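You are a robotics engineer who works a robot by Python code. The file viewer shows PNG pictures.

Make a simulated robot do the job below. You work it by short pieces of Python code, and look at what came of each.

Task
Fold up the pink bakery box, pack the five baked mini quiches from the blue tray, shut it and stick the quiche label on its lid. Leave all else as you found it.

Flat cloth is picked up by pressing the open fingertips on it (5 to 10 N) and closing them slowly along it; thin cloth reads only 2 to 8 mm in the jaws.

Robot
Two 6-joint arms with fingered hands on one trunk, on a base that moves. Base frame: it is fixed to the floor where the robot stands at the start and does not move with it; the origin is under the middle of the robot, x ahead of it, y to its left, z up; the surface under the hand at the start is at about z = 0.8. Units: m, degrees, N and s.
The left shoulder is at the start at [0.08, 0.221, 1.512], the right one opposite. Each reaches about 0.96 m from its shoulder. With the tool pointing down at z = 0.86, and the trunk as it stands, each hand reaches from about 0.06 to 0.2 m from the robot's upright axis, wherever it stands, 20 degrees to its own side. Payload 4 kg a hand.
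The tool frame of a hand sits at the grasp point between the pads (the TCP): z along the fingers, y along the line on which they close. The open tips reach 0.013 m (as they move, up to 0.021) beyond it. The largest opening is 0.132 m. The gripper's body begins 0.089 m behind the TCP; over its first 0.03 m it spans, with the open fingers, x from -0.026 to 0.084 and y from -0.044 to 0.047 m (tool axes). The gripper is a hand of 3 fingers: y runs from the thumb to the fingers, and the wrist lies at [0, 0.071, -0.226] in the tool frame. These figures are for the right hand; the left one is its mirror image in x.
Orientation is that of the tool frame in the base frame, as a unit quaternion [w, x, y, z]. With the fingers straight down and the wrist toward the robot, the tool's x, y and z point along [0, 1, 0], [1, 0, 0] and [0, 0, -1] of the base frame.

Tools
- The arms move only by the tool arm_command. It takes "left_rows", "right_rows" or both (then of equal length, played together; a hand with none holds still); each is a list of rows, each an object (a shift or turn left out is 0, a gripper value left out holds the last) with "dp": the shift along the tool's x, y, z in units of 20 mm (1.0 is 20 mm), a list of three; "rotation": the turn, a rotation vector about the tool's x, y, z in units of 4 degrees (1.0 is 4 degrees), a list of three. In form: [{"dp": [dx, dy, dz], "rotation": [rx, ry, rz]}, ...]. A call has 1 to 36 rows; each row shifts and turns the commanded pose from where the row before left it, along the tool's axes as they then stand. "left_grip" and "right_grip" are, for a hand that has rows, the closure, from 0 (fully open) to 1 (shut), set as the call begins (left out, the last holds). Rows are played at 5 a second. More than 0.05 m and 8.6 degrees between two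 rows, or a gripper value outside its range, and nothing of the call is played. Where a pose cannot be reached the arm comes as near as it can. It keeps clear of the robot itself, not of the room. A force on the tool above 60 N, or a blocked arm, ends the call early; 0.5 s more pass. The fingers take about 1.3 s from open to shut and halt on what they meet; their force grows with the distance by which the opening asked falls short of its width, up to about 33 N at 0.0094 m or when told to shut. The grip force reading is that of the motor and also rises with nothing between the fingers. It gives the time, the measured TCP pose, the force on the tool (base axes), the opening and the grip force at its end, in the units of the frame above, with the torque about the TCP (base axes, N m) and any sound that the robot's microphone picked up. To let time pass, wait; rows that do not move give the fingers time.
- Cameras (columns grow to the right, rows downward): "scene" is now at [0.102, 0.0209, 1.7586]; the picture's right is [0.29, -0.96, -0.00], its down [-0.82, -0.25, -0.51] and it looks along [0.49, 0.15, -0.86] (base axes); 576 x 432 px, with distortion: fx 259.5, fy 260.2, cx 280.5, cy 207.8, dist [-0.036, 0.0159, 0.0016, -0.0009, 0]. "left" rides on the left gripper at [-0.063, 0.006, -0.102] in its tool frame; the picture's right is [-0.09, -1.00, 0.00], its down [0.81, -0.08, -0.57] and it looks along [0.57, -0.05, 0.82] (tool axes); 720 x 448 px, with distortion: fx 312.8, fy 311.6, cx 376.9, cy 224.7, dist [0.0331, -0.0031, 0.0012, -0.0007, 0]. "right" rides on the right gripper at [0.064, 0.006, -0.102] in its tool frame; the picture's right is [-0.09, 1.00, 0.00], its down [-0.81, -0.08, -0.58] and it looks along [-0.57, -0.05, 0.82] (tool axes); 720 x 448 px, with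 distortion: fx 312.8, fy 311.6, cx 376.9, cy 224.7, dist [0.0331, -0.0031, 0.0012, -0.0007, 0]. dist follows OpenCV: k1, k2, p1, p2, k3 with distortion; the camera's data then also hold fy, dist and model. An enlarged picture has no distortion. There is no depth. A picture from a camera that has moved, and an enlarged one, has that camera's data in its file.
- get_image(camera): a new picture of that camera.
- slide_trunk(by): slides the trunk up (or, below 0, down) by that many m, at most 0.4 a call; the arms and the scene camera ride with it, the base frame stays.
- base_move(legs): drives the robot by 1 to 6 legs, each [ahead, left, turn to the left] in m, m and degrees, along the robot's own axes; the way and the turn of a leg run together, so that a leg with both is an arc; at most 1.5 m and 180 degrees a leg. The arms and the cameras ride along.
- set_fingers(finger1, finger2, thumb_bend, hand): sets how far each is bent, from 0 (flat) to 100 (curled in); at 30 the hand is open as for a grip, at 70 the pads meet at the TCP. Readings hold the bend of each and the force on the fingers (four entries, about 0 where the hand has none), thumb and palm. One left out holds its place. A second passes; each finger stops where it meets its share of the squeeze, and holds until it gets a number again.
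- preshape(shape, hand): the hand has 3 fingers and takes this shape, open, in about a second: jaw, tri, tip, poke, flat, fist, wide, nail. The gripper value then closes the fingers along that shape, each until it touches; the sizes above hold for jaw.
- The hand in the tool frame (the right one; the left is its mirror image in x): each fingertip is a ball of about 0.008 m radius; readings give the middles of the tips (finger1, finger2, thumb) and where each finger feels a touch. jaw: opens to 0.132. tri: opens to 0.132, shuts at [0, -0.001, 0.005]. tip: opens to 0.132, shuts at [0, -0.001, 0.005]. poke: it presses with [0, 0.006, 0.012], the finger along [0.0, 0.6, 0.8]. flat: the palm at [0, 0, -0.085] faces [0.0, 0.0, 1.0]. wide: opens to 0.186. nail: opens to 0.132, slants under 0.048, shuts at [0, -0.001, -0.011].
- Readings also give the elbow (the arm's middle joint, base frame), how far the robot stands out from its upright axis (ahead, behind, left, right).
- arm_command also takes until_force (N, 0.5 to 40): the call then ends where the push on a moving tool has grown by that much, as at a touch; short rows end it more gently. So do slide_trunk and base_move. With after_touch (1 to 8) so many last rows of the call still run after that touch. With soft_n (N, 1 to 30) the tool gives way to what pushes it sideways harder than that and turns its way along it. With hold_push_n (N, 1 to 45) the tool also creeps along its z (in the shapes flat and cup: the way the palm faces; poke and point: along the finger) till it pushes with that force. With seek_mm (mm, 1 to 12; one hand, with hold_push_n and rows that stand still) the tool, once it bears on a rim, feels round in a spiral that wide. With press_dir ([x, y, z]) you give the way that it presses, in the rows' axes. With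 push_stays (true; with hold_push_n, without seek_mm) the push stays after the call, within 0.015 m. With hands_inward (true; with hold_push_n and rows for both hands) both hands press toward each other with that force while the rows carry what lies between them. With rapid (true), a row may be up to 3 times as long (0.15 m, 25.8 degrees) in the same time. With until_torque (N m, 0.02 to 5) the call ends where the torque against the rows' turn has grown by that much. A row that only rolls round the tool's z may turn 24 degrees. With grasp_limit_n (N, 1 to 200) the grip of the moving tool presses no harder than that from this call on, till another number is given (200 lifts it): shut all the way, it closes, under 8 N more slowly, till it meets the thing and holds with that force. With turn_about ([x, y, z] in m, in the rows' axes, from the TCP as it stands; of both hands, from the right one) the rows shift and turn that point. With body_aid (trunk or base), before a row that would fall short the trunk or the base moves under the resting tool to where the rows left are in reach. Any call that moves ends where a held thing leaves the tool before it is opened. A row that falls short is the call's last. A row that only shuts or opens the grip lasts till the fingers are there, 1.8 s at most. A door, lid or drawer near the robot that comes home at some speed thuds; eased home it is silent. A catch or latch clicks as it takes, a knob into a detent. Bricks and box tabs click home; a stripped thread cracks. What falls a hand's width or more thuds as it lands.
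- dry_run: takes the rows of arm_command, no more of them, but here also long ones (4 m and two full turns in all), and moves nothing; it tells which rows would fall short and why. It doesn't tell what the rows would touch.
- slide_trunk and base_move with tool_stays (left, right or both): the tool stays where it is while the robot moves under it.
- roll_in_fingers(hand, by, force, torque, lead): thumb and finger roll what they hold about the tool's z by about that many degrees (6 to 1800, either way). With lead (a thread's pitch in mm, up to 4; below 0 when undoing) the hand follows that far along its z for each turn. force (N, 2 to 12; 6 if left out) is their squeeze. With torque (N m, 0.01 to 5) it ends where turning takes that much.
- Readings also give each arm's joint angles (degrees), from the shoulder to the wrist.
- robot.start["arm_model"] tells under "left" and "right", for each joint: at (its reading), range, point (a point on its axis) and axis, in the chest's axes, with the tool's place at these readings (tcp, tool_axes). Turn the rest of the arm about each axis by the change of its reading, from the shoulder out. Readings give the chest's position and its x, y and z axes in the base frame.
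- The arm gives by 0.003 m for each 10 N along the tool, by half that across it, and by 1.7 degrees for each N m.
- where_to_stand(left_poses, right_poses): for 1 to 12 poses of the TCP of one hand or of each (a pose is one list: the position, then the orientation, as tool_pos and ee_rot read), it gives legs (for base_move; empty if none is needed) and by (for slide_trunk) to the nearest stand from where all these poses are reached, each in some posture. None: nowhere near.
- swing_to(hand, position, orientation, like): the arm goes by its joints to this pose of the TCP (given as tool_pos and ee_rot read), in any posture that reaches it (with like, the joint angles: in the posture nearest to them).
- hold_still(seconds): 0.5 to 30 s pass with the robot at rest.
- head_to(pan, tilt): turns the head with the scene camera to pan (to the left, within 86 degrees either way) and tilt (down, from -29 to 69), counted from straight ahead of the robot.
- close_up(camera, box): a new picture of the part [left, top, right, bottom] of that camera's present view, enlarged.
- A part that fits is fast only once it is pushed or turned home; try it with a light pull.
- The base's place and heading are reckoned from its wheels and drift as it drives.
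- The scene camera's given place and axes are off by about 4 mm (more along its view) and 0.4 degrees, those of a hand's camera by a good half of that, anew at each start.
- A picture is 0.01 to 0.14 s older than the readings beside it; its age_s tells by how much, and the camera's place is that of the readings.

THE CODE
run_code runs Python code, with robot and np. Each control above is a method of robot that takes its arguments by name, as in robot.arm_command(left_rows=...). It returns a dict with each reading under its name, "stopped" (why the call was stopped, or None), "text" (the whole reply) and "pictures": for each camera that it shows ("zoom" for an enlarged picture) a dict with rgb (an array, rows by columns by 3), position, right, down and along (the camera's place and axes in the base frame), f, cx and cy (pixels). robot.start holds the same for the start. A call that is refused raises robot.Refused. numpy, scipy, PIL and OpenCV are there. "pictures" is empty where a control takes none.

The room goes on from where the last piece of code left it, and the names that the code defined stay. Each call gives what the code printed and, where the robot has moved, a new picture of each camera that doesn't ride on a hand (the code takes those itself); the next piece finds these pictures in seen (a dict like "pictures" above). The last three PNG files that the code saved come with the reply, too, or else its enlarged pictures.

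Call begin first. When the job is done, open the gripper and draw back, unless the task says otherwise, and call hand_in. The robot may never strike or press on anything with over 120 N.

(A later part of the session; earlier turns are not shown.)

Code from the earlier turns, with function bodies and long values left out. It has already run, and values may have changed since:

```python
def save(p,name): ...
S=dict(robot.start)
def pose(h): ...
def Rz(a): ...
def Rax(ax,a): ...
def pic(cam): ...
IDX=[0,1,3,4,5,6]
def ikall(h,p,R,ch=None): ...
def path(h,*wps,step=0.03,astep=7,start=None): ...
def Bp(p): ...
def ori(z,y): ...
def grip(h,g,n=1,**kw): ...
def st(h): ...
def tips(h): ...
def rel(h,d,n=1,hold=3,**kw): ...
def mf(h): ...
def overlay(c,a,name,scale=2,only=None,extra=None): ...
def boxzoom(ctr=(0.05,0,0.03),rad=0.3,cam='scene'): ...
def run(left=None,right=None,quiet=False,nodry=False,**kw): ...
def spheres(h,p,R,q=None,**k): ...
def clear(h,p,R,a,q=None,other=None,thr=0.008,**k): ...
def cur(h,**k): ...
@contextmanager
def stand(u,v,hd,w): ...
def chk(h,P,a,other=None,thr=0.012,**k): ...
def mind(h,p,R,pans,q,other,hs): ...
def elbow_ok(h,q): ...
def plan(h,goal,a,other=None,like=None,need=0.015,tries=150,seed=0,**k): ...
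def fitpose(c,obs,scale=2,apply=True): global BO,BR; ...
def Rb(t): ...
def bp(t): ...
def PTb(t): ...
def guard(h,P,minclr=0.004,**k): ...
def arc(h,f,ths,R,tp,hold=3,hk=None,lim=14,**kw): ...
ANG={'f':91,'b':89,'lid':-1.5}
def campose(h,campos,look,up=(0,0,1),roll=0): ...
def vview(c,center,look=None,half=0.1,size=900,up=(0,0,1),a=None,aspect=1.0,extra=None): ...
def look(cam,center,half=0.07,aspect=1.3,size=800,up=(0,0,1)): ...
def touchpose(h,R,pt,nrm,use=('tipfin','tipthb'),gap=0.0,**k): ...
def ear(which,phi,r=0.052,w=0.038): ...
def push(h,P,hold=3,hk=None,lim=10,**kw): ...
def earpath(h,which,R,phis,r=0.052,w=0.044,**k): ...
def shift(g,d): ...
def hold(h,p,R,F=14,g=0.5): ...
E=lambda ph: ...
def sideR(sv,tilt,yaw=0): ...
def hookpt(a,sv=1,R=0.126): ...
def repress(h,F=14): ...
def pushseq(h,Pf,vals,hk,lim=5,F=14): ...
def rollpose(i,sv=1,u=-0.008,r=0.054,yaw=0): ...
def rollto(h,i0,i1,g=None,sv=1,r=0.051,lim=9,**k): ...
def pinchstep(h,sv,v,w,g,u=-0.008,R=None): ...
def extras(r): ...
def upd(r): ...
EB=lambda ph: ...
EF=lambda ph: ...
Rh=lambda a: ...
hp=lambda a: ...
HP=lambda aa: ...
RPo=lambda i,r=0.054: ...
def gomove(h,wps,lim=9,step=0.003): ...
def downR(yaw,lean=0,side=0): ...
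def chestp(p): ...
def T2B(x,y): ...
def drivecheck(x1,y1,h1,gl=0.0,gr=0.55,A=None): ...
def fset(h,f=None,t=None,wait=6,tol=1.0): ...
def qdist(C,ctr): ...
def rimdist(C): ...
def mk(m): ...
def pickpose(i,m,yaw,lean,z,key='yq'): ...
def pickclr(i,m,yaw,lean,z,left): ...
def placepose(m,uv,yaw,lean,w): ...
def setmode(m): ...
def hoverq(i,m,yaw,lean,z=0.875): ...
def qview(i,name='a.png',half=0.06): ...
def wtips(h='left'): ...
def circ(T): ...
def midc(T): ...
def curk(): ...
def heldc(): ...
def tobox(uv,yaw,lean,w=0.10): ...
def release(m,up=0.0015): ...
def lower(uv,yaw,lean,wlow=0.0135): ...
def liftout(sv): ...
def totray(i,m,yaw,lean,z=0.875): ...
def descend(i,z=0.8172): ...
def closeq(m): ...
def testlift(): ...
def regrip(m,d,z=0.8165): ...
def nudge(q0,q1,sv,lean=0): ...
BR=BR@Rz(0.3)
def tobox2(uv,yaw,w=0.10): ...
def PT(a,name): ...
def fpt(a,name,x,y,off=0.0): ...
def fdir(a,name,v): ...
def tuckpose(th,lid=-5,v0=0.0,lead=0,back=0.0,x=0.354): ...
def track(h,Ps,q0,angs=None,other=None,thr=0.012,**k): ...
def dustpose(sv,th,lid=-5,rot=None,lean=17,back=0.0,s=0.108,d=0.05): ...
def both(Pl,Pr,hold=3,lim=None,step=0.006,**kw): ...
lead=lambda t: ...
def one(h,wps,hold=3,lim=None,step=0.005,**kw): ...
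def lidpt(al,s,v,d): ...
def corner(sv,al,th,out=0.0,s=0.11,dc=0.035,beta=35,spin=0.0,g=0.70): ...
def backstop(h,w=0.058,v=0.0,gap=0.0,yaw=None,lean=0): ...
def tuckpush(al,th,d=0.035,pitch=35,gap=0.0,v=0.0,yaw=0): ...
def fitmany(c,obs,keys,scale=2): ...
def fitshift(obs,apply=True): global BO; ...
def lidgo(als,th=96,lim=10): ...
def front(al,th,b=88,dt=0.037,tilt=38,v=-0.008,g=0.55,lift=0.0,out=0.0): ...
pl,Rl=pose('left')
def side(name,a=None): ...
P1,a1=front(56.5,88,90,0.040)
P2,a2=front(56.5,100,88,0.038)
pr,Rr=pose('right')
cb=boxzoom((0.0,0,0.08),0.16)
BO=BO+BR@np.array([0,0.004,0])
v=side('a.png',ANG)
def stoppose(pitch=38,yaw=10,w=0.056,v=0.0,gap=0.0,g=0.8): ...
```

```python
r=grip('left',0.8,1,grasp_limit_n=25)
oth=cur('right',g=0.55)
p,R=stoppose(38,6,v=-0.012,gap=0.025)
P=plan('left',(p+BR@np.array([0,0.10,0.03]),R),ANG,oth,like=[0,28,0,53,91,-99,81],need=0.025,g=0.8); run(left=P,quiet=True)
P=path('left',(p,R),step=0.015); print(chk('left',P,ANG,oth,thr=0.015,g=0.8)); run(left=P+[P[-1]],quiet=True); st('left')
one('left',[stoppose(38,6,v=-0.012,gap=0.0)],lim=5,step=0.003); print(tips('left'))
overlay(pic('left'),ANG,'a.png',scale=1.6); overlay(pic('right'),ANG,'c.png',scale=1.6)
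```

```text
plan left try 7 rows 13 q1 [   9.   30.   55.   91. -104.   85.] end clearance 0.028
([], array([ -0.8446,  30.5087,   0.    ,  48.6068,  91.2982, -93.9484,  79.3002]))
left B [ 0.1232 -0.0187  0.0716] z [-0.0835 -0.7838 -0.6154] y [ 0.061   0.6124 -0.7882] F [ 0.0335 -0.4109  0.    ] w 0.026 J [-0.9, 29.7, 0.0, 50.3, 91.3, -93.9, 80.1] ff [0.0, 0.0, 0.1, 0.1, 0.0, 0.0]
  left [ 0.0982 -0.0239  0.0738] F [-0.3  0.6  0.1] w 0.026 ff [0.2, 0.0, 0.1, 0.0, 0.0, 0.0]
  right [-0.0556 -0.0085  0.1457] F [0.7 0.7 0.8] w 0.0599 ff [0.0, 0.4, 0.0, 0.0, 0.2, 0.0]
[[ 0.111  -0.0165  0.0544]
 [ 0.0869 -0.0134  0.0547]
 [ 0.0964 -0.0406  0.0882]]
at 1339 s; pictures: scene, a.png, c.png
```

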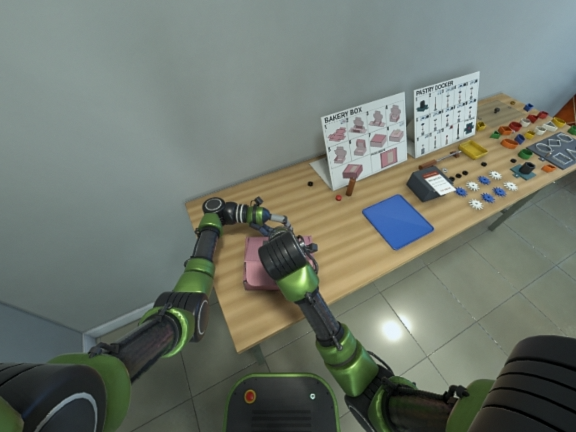

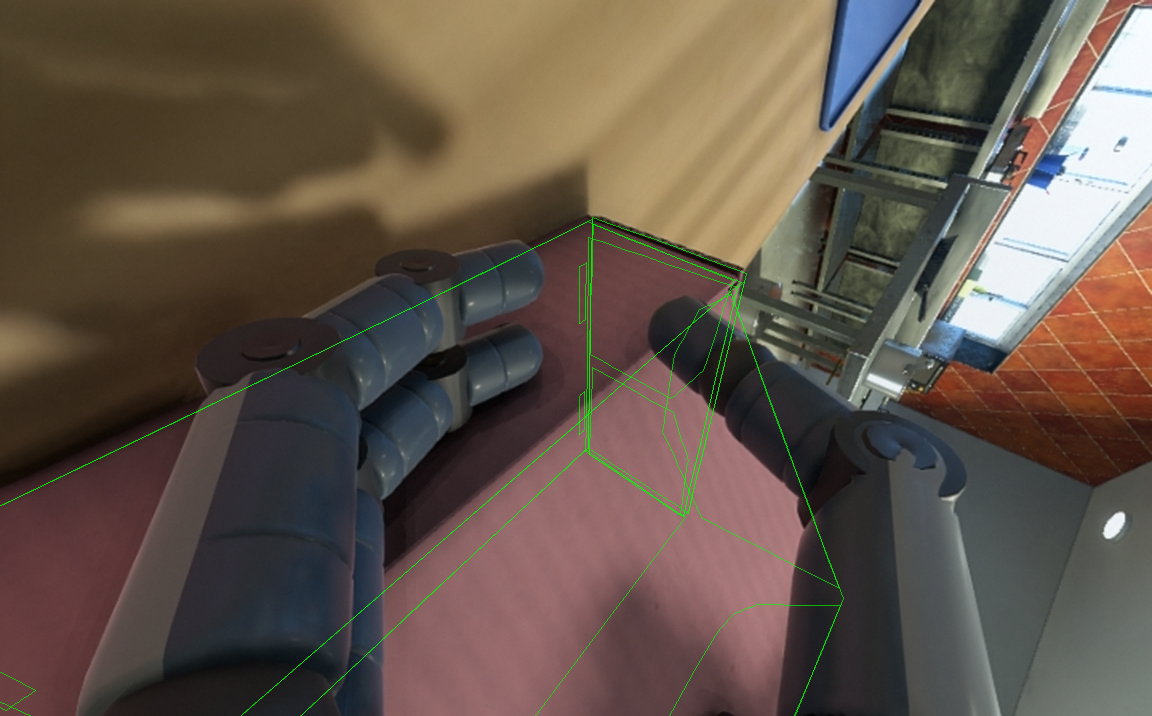

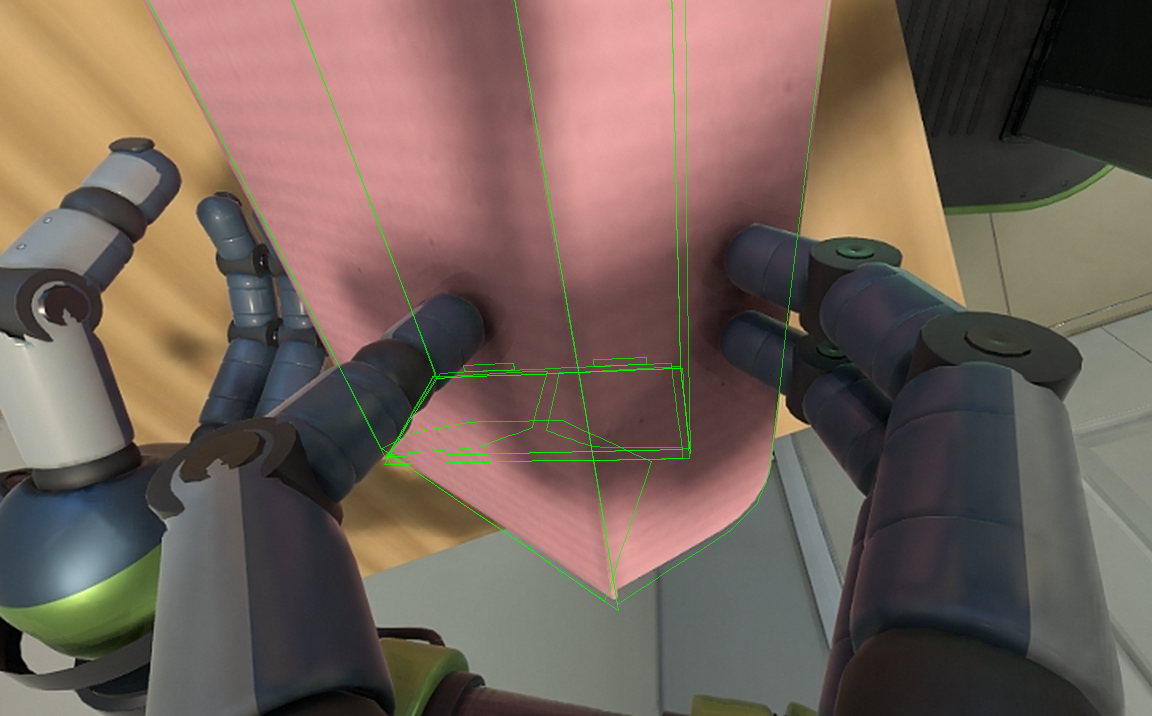

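```python
def look3(a):
    overlay(pic('right'),a,'a.png',scale=1.6)
    cb=boxzoom((-0.03,0.05,0.08),0.09); overlay(cb,a,'b.png',scale=2); return cb
P1,a1=front(56,80,90,0.042); P2,a2=front(56,92,90,0.039); one('right',[P1,P2],lim=12,step=0.002); look3(a2);
```

```text
left [ 0.0984 -0.0239  0.074 ] F [ 1.8  0.3 -0.3] w 0.0262 ff [0.0, 1.9, 0.0, 0.0, 0.1, 0.0]
  right [-0.0376 -0.0086  0.1387] F [-3.1 -0.2  2.2] w 0.0599 ff [1.7, 1.5, 0.0, 0.0, 1.2, 0.0]
at 1343 s; pictures: scene, a.png, b.png
```

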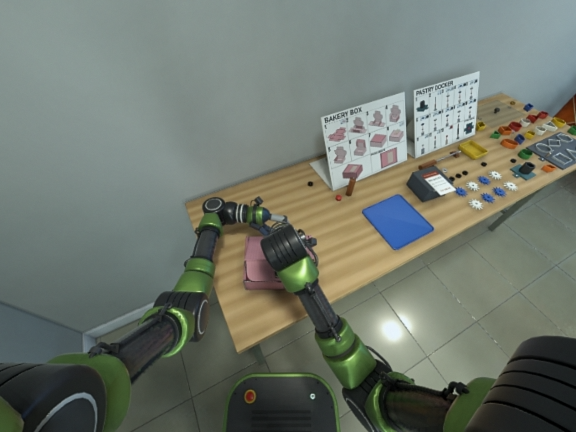

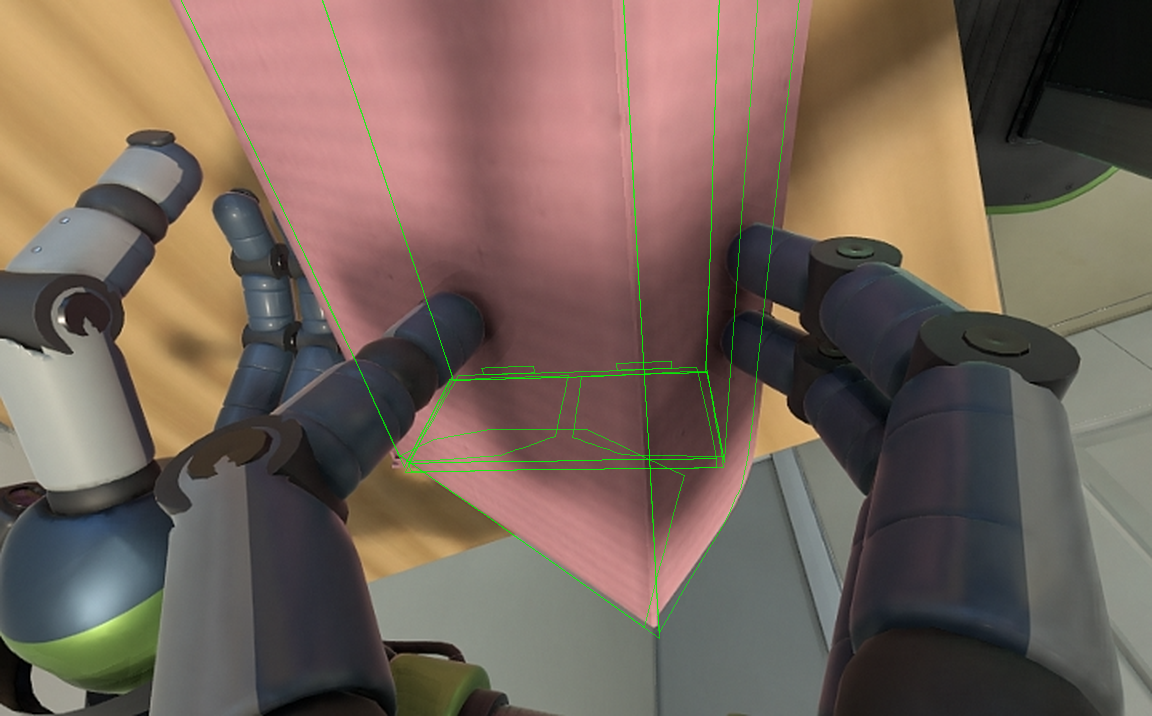

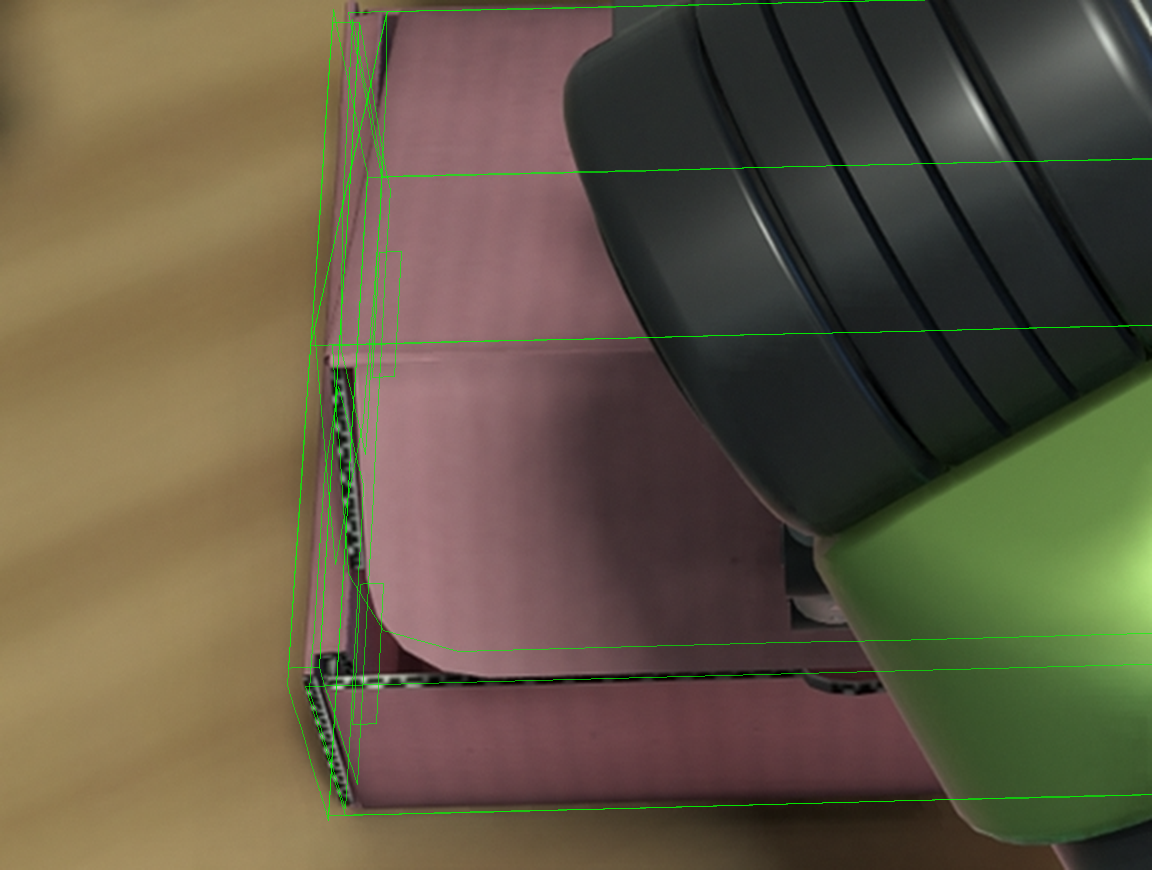

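```python
P1,a1=front(55.5,102,90,0.038); P2,a2=front(55.5,113,90,0.038); one('right',[P1,P2],lim=12,step=0.002); cb=look3(dict(a2,lid=57,tuck=107))
```

```text
left [ 0.0985 -0.0239  0.0741] F [2.5 0.3 0.9] w 0.0262 ff [0.1, 2.2, 0.0, 0.0, 0.1, 0.1]
  right [-0.0263 -0.0085  0.1313] F [-4.1 -0.6  3.2] w 0.059 ff [2.0, 2.2, 0.1, 0.0, 0.9, 0.1]
at 1345 s; pictures: scene, a.png, b.png
```

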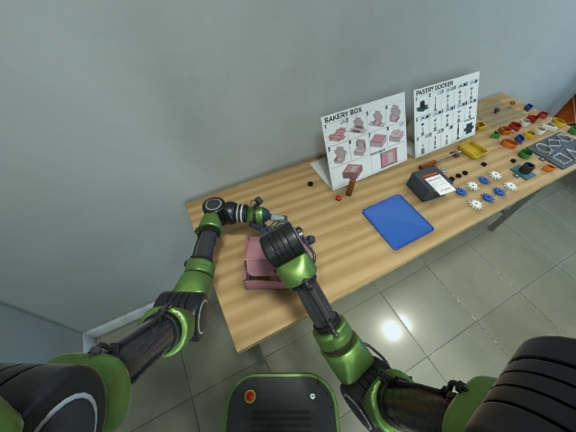

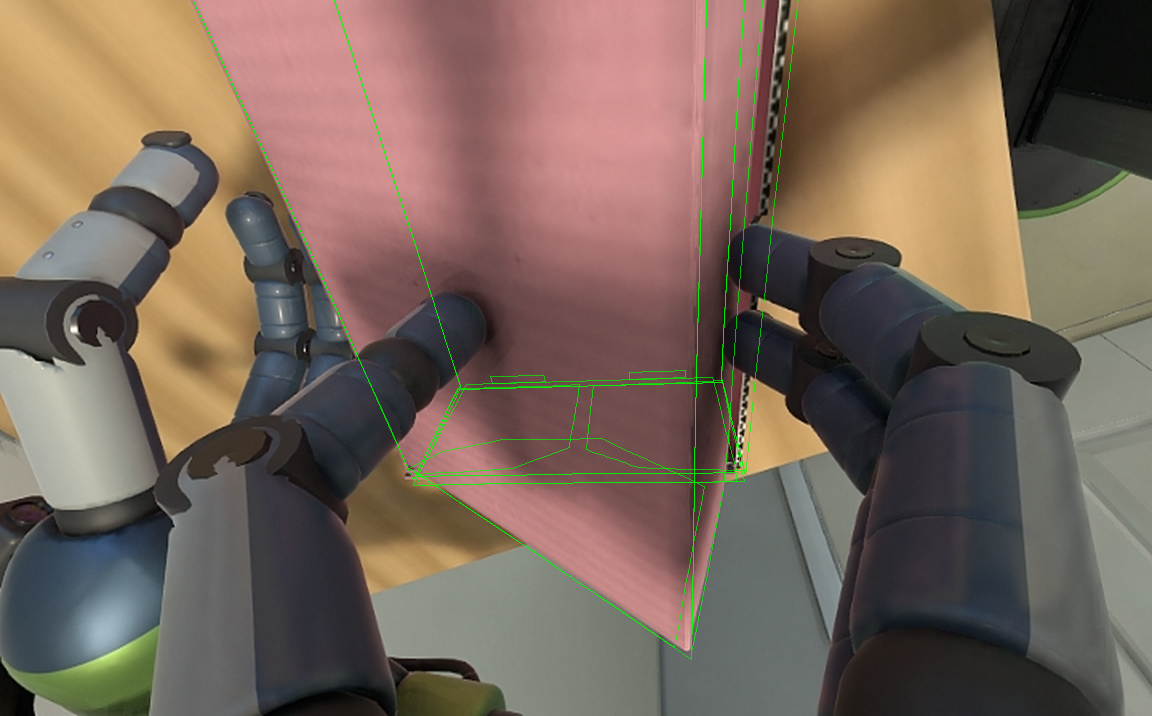

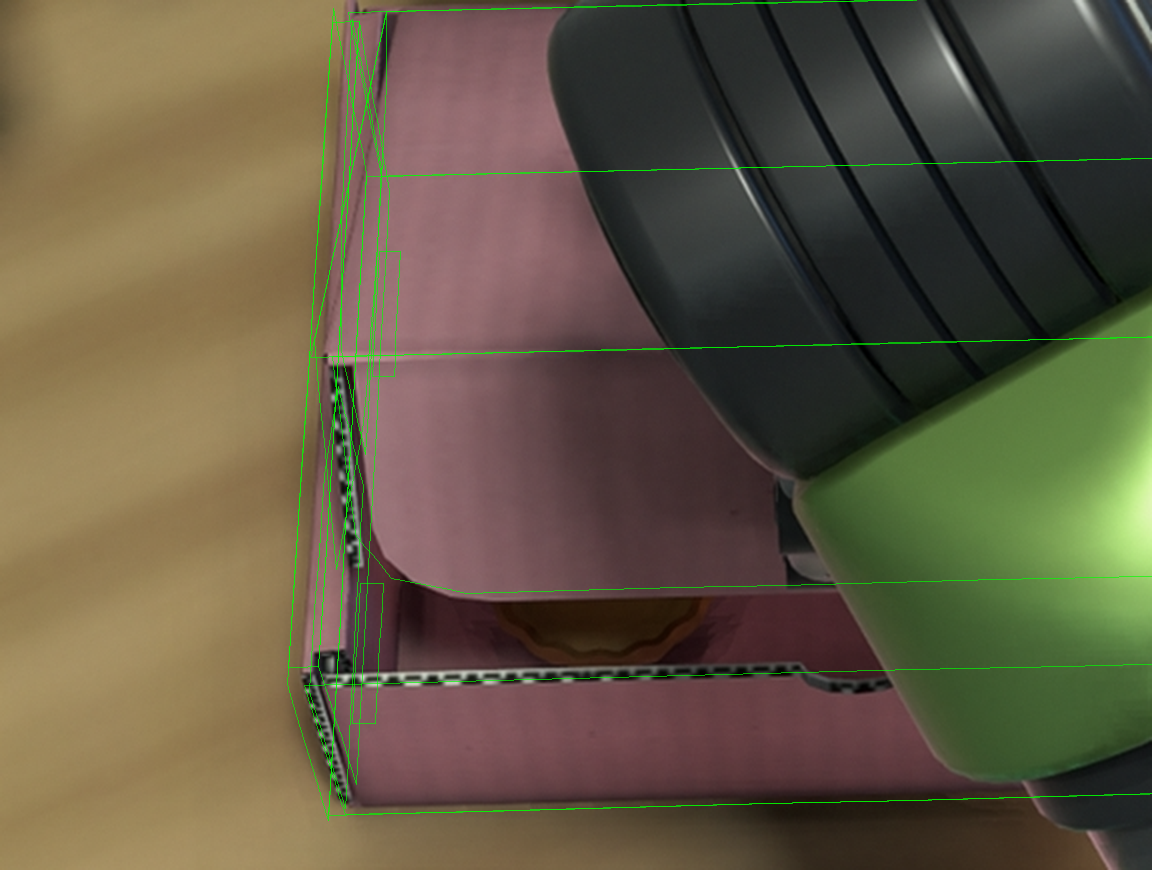

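```python
one('right',[front(a,113,90,0.037)[0] for a in(58,61,64,66)],lim=8,step=0.002); cb=look3(dict(a2,lid=67,tuck=105))
```

```text
left [ 0.0986 -0.0237  0.074 ] F [ 2.3 -0.3  0.2] w 0.0262 ff [0.1, 2.6, 0.1, 0.1, 0.0, 0.0]
  right [-0.0315 -0.0056  0.1103] F [-3.4  0.7  2.7] w 0.059 ff [2.1, 1.4, 0.0, 0.0, 0.7, 0.0]
at 1349 s; pictures: scene, a.png, b.png
```

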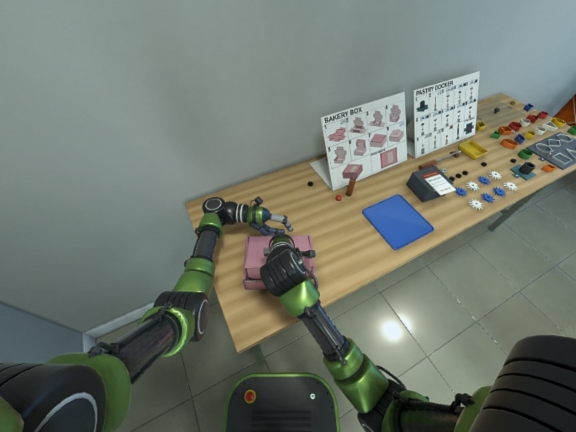

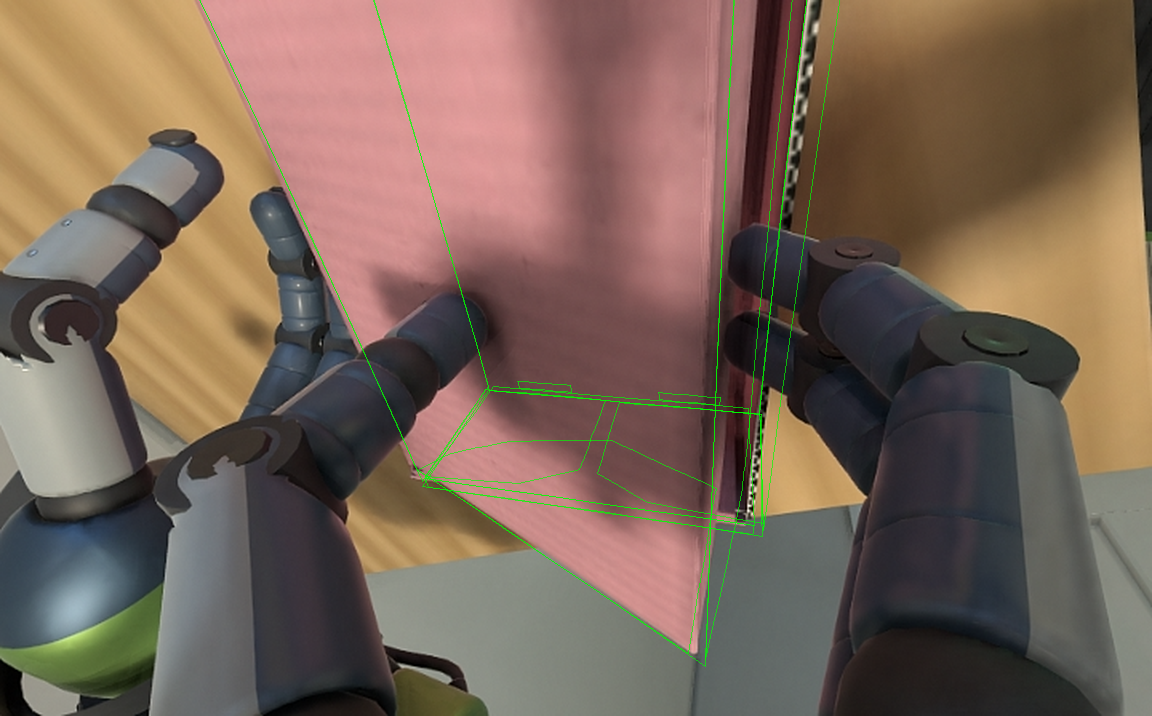

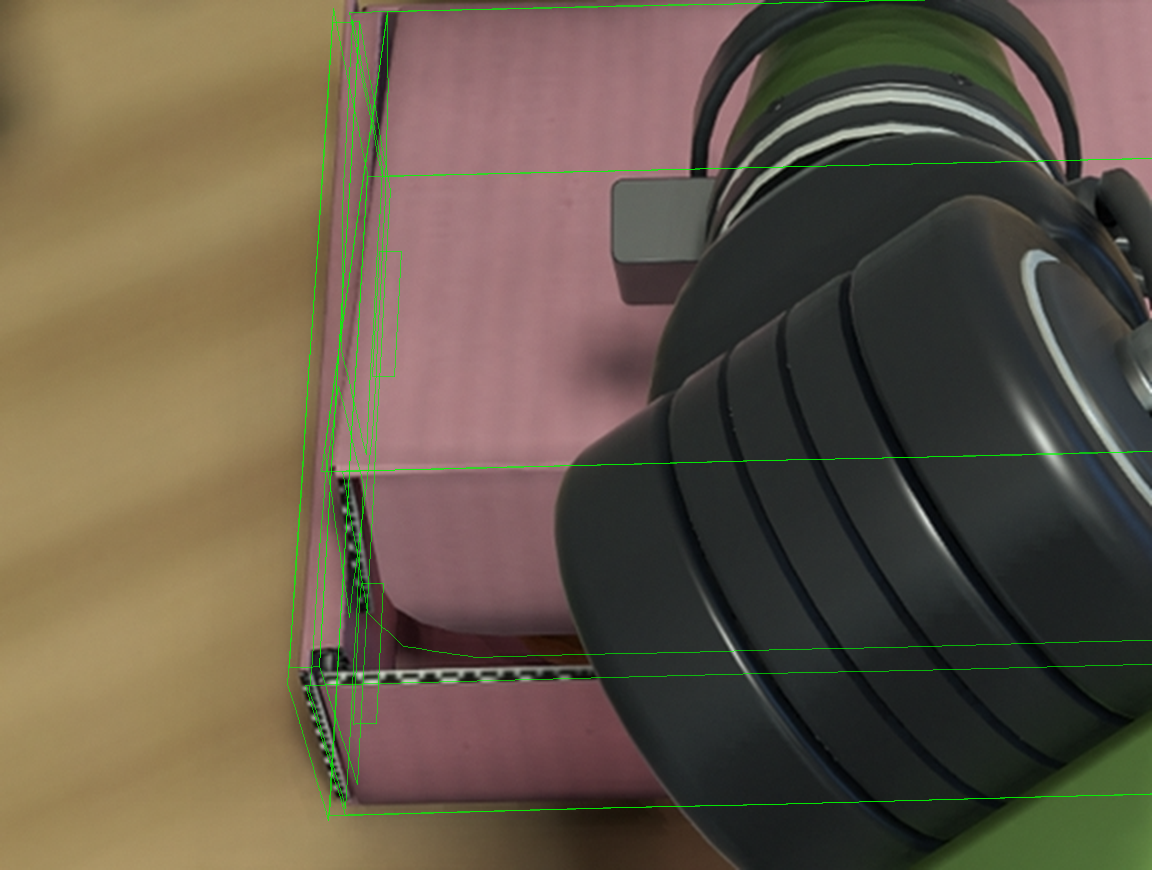

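```python
one('right',[front(68,110,90,0.036)[0],front(71,104,90,0.035)[0]],lim=8,step=0.002)
print(S['right_bend'],tips('right'))
r=fset('right',42,None); print(tips('right'))
r=fset('right',28,None); print(tips('right'))
cb=look3(dict(a2,lid=72,tuck=100))
```

```text
left [ 0.0984 -0.0238  0.0738] F [ 0.9  0.1 -0.9] w 0.0261 ff [0.0, 0.6, 0.0, 0.1, 0.0, 0.1]
  right [-0.0441 -0.0096  0.108 ] F [1.3 0.4 2.3] w 0.0596 ff [0.0, 0.1, 0.0, 0.1, 2.3, 0.0]
[52.0, 52.0, 52.0] [[-0.078  -0.0213  0.0909]
 [-0.0773  0.0027  0.0912]
 [-0.0046 -0.0095  0.1171]]
bend [42.0, 42.0, 52.0] tips y [ 0.0541  0.0529 -0.0403] z [0.0052 0.0054 0.0043] ff [0.0, 0.0, 0.1, 0.0, 2.2, 0.0] [None, None, [-0.0003, -0.034, 0.0102]] None
[[-0.0936 -0.0218  0.0853]
 [-0.0923  0.0028  0.0856]
 [-0.0047 -0.0097  0.1171]]
bend [29.0, 28.0, 52.0] tips y [ 0.076   0.076  -0.0403] z [0.0044 0.0039 0.0043] ff [0.1, 0.1, 0.1, 0.1, 2.4, 0.0] [None, None, [-0.0008, -0.0344, 0.0097]] None
[[-0.1145 -0.0216  0.0789]
 [-0.1146  0.0028  0.0794]
 [-0.0046 -0.0095  0.1171]]
at 1355 s; pictures: scene, a.png, b.png
```

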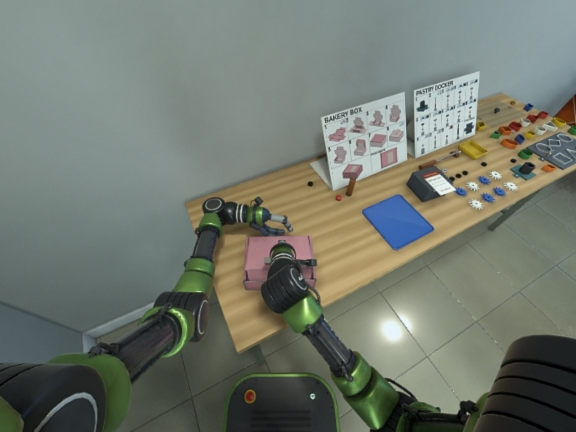

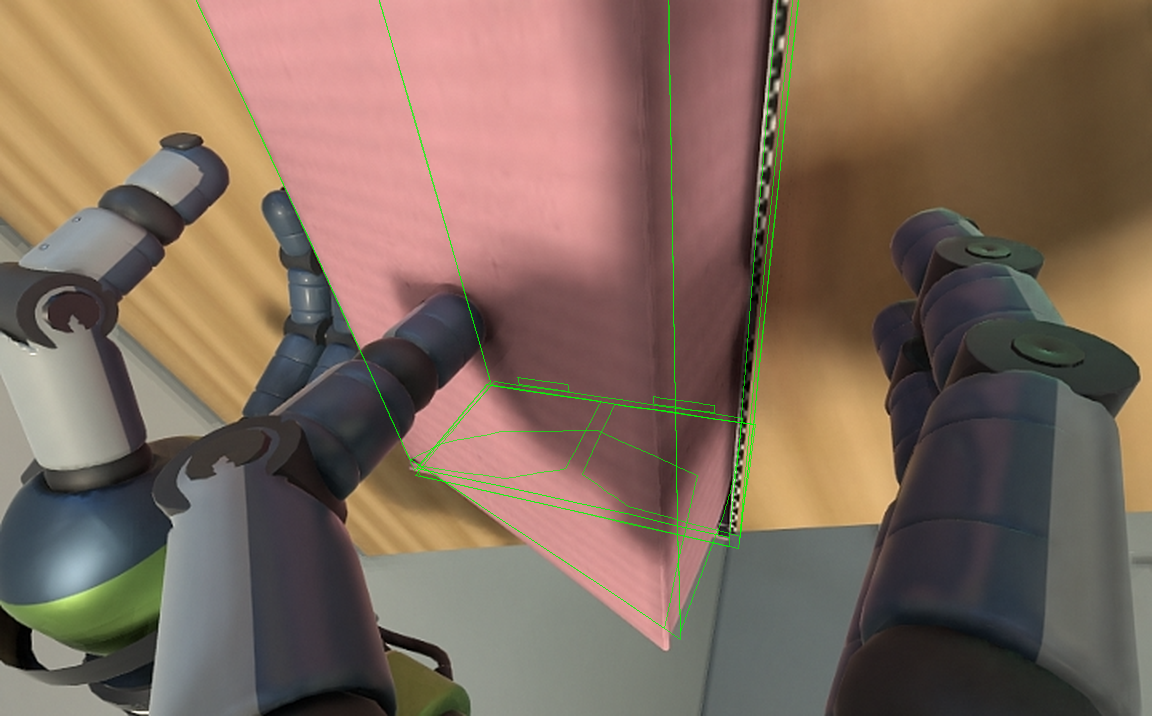

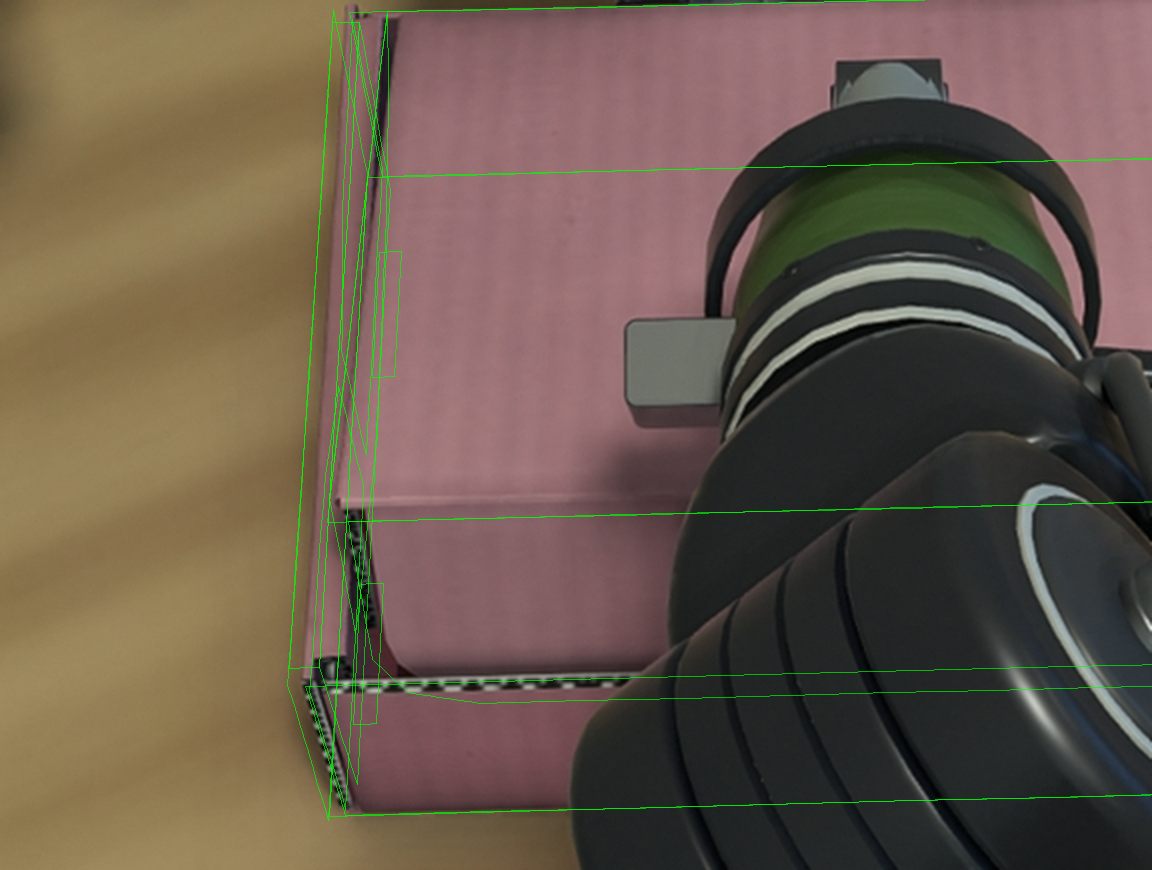

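```python
p0,R0=pose('right'); T0=tips('right')[2]; H=np.array([0.0775,T0[1],0.075])
def thumb_at(da): return H+Rax([0,-1,0],da)@(T0-H)
print(thumb_at(10),thumb_at(20))
wp=lambda da:(p0+BR@(thumb_at(da)-T0),R0)
one('right',[wp(5),wp(10),wp(14)],lim=14,step=0.002); print(tips('right')[2])
one('right',[wp(17),wp(20)],lim=14,step=0.0015); print(tips('right')[2])
cb=look3(dict(a2,lid=90,tuck=90))
```

```text
[-0.0107 -0.0095  0.1023] [-0.0141 -0.0095  0.0865]
  left [ 0.0983 -0.0239  0.0739] F [ 0.3 -0.1 -0.2] w 0.0263 ff [0.1, 0.3, 0.0, 0.1, 0.0, 0.0]
  right [-0.0513 -0.0096  0.0851] F [1.1 0.5 2.5] w 0.1001 ff [0.0, 0.0, 0.0, 0.0, 2.6, 0.0]
[-0.0118 -0.0094  0.0942]
  left [ 0.0983 -0.0237  0.0738] F [ 0.6  0.  -0.2] w 0.026 ff [0.0, 0.4, 0.1, 0.1, 0.0, 0.0]
  right [-0.0534 -0.0101  0.0782] F [0.8 0.6 2.4] w 0.1001 ff [0.1, 0.1, 0.1, 0.0, 2.1, 0.0]
[-0.014  -0.01    0.0873]
at 1361 s; pictures: scene, a.png, b.png
```

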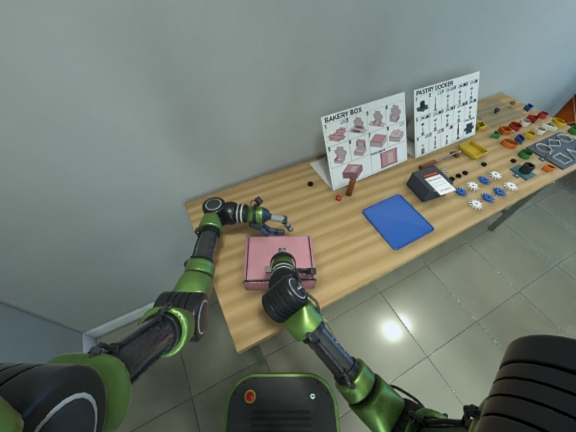

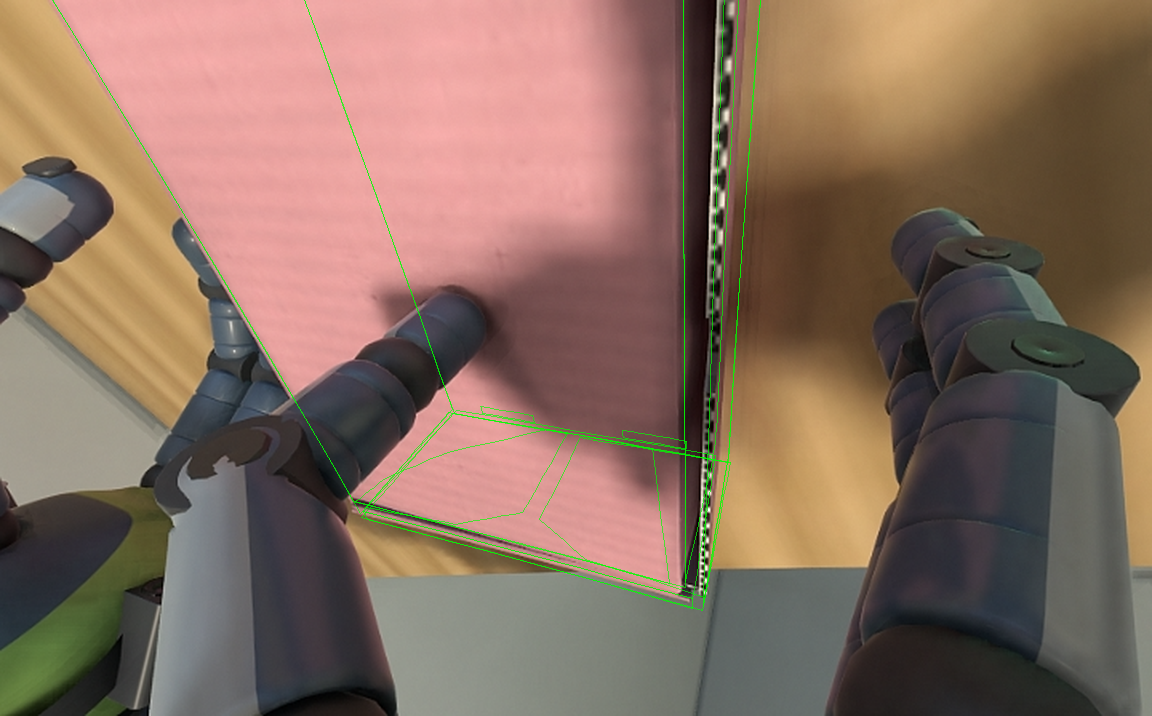

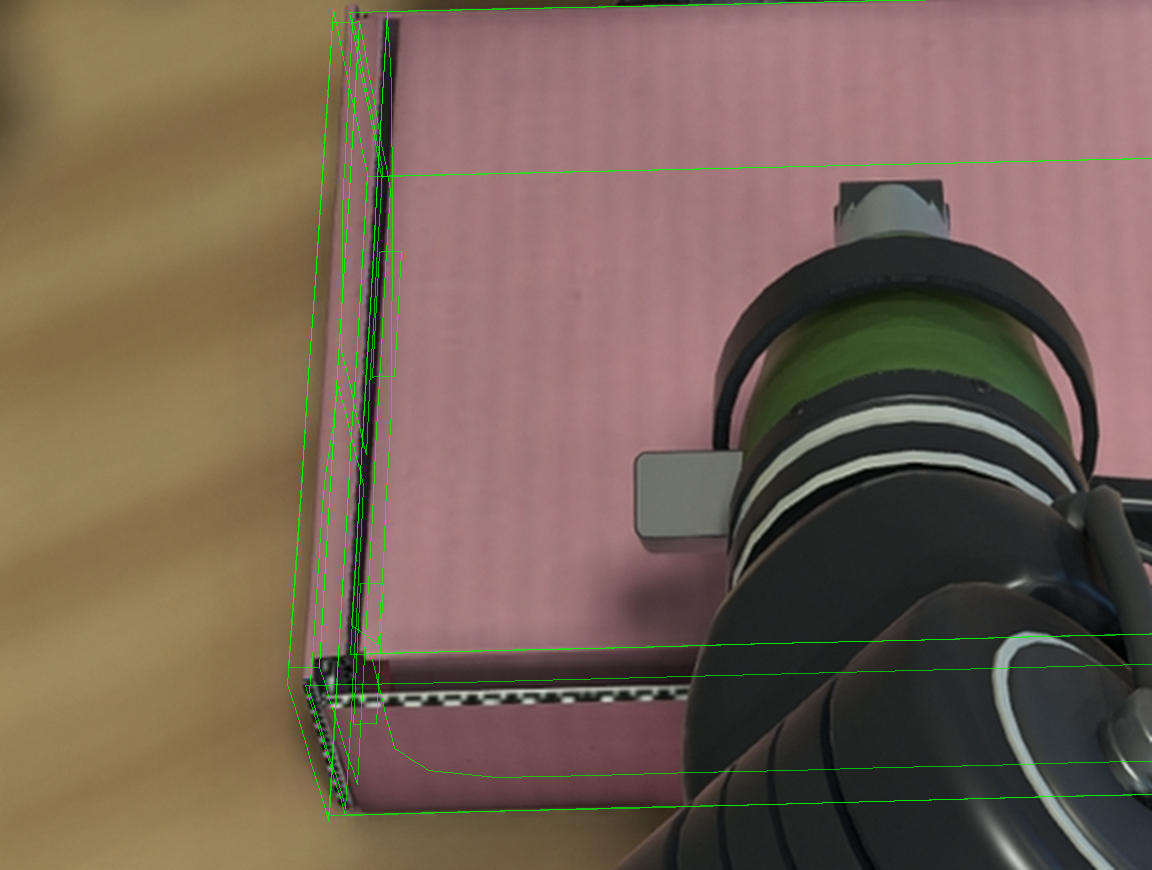

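```python
for k in range(5):
    r=rel('right',[0,0,-0.0012],1,hold=3); print(tips('right')[2],mf('right'),S['right_finger forces'][4])
    if mf('right')[2]>5: break
cb=boxzoom((-0.03,0.05,0.08),0.09); save(cb,'a.png')
for k in range(8):
    r=rel('right',[0,0,0.0015],1,hold=3); print(tips('right')[2],mf('right'),S['right_finger forces'][4])
cb=boxzoom((-0.03,0.05,0.08),0.09); save(cb,'b.png'); save(pic('right'),'c.png')
```

```text
[-0.0142 -0.0094  0.0851] [0.3931 0.4604 2.08  ] 2.2
[-0.0134 -0.0092  0.0839] [ 0.2031 -0.8181  2.55  ] 2.3
[-0.0138 -0.0105  0.0831] [ 0.5664 -0.0827  2.38  ] 2.2
[-0.014  -0.0089  0.0825] [ 0.7048 -0.5849  2.19  ] 2.7
[-0.0141 -0.0089  0.0824] [ 0.2465 -0.6345  3.25  ] 3.8
[-0.014  -0.0089  0.0825] [ 0.9882 -0.3306  2.38  ] 2.3
[-0.0177 -0.0093  0.0825] [0.3411 0.0838 0.39  ] 0.2
[-0.0169 -0.0097  0.0849] [ 0.2747  0.093  -0.12  ] 0.0
[-0.0173 -0.0098  0.0851] [ 0.2125 -0.1287 -0.19  ] 0.0
[-0.0174 -0.0112  0.0869] [-0.2874 -0.0867  0.16  ] 0.0
[-0.0177 -0.0093  0.0883] [-0.0908 -0.1997 -0.19  ] 0.0
[-0.0181 -0.0104  0.0906] [ 0.0153  0.1108 -0.24  ] 0.1
[-0.0158 -0.0112  0.0893] [-0.0631 -0.0319  0.08  ] 0.1
at 1373 s; pictures: scene, a.png, b.png, c.png
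```

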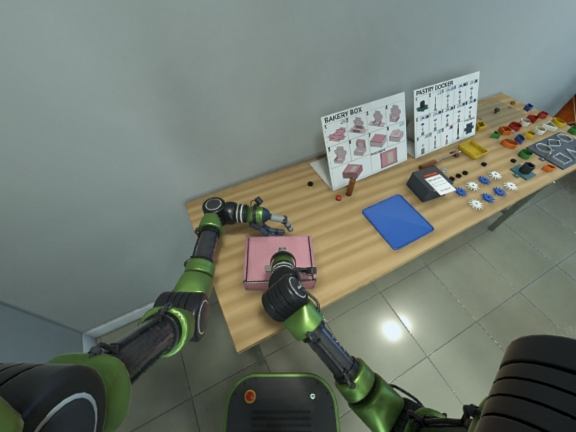

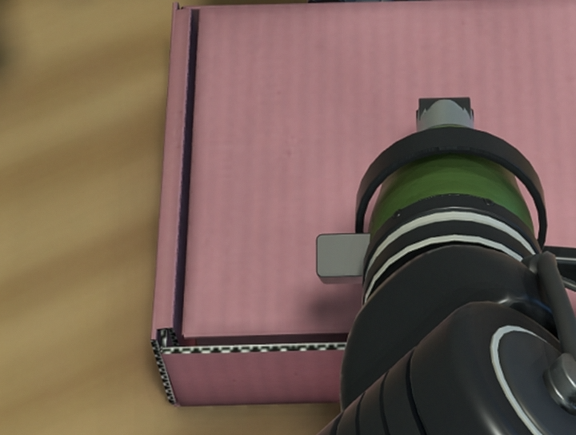

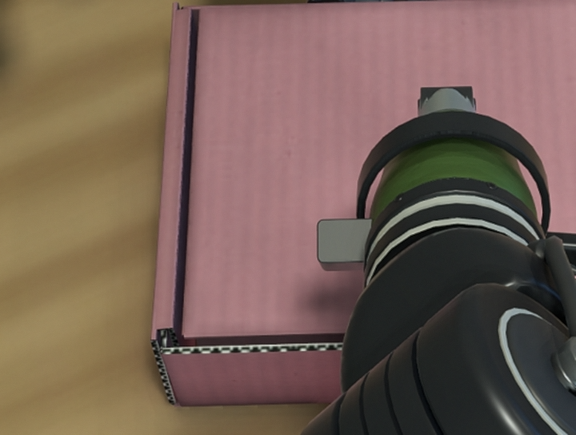

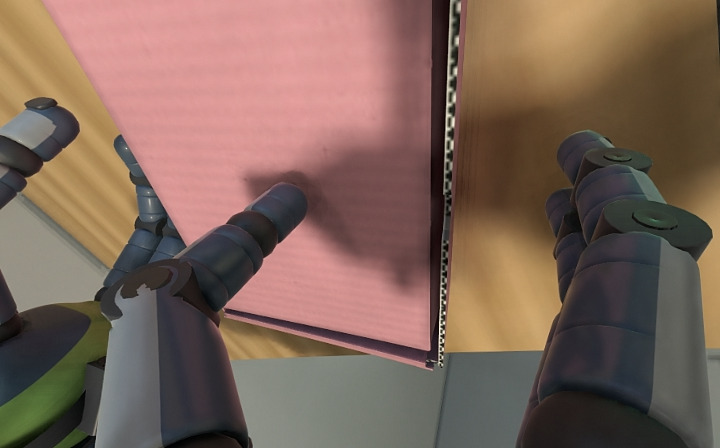

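```python
ANG.update(b=90,lid=92,tuck=86,f=86.5)
pr,Rr=pose('right'); run(right=path('right',(pr+[0,0,0.05],Rr),(pr+BR@np.array([0,-0.2,0.07]),Rr),step=0.02),quiet=True); st('right')
pl,Rl=pose('left'); run(left=path('left',(pl+BR@np.array([0.015,0.0,0.003]),Rl),(pl+BR@np.array([0.02,0.05,0.05]),Rl),(pl+BR@np.array([-0.02,0.17,0.075]),Rl),step=0.015),quiet=True); st('left')
r=upd(robot.hold_still(seconds=5))
cb=boxzoom((0.0,0,0.05),0.13); overlay(cb,ANG,'b.png',scale=2,only=['base','f','b','lid','sL','sR'])
v=look('right',[-0.02,-0.06,0.06],half=0.09,size=700); save(v,'a.png'); save(pic('left'),'c.png')
```

```text
Traceback (most recent call last):
  File "code215", line 3, in <module>
    pr,Rr=pose('right'); run(right=path('right',(pr+[0,0,0.05],Rr),(pr+BR@np.array([0,-0.2,0.07]),Rr),step=0.02),quiet=True); st('right')
                         ~~~^^^^^^^^^^^^^^^^^^^^^^^^^^^^^^^^^^^^^^^^^^^^^^^^^^^^^^^^^^^^^^^^^^^^^^^^^^^^^^^^^^^^^^^^^^^^^^^^
  File "code40", line 17, in run
    if 'fall short' in t: raise Short(t)
                          ^^^^^^^^^^^^^^
Short: right hand would fall short: row 14 (row 14: joint 6 at its end (1 is at the shoulder); short by 0.019 m and 0.0 degrees; the last pose is in reach with the trunk moved by 0.2 m; with body_aid the robot looks for a place from which the rows are in reach)
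right fingertips at the last pose, as now bent (base frame): [[0.41, 0.435, 0.925], [0.418, 0.458, 0.925], [0.515, 0.412, 0.961]]
at 1373 s; pictures: scene
```

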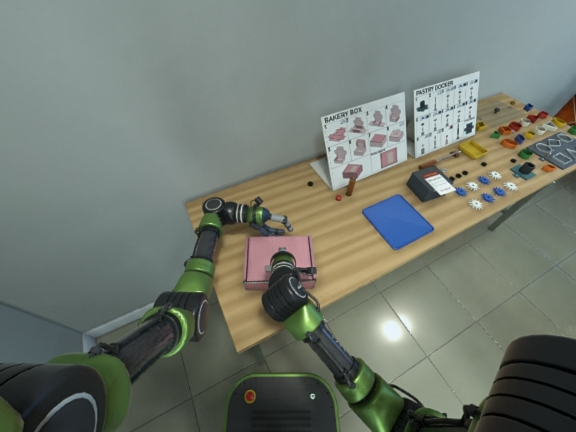

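```python
pr,Rr=pose('right'); run(right=path('right',(pr+[0,0,0.06],Rr),step=0.02),quiet=True); st('right')
P=plan('right',[8,-8,0,132,-10,-80,-150],ANG,cur('left',g=0.8),need=0.03,g=0.0,gt=0.55); run(right=P,quiet=True); st('right')
pl,Rl=pose('left'); run(left=path('left',(pl+BR@np.array([0.015,0.0,0.003]),Rl),(pl+BR@np.array([0.02,0.05,0.05]),Rl),(pl+BR@np.array([-0.02,0.17,0.075]),Rl),step=0.015),quiet=True); st('left')
r=upd(robot.hold_still(seconds=5))
cb=boxzoom((0.0,0,0.05),0.13); overlay(cb,ANG,'b.png',scale=2,only=['base','f','b','lid','sL','sR'])
save(pic('right'),'a.png'); save(pic('left'),'c.png')
```

```text
right B [-0.0549 -0.0118  0.1428] z [ 0.3251 -0.0009 -0.9457] y [-0.9457  0.0046 -0.3251] F [-0.2521 -0.1909 -0.1   ] w 0.0979 J [-45.1, -7.2, 0.0, 129.3, -37.8, -75.4, -142.8] ff [0.0, 0.0, 0.1, 0.1, 0.0, 0.1]
plan right try 0 rows 8 q1 [   8.   -8.  132.  -10.  -80. -150.] end clearance 0.11
right B [-0.0298 -0.277   0.1265] z [ 0.1788  0.1461 -0.973 ] y [-0.7927  0.6071 -0.0545] F [ 0.5392 -0.3453  0.2   ] w 0.0979 J [7.9, -7.9, 0.0, 131.8, -9.9, -79.9, -149.7] ff [0.0, 0.0, 0.1, 0.0, 0.1, 0.0]
left B [0.0795 0.1488 0.1494] z [-0.0846 -0.7824 -0.6169] y [ 0.0628  0.6138 -0.787 ] F [-0.1603  0.4736 -0.2   ] w 0.0261 J [17.6, 22.9, 0.0, 74.1, 94.9, -111.6, 98.3] ff [0.0, 0.1, 0.0, 0.1, 0.0, 0.0]
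at 1385 s; pictures: scene, b.png, a.png, c.png
```

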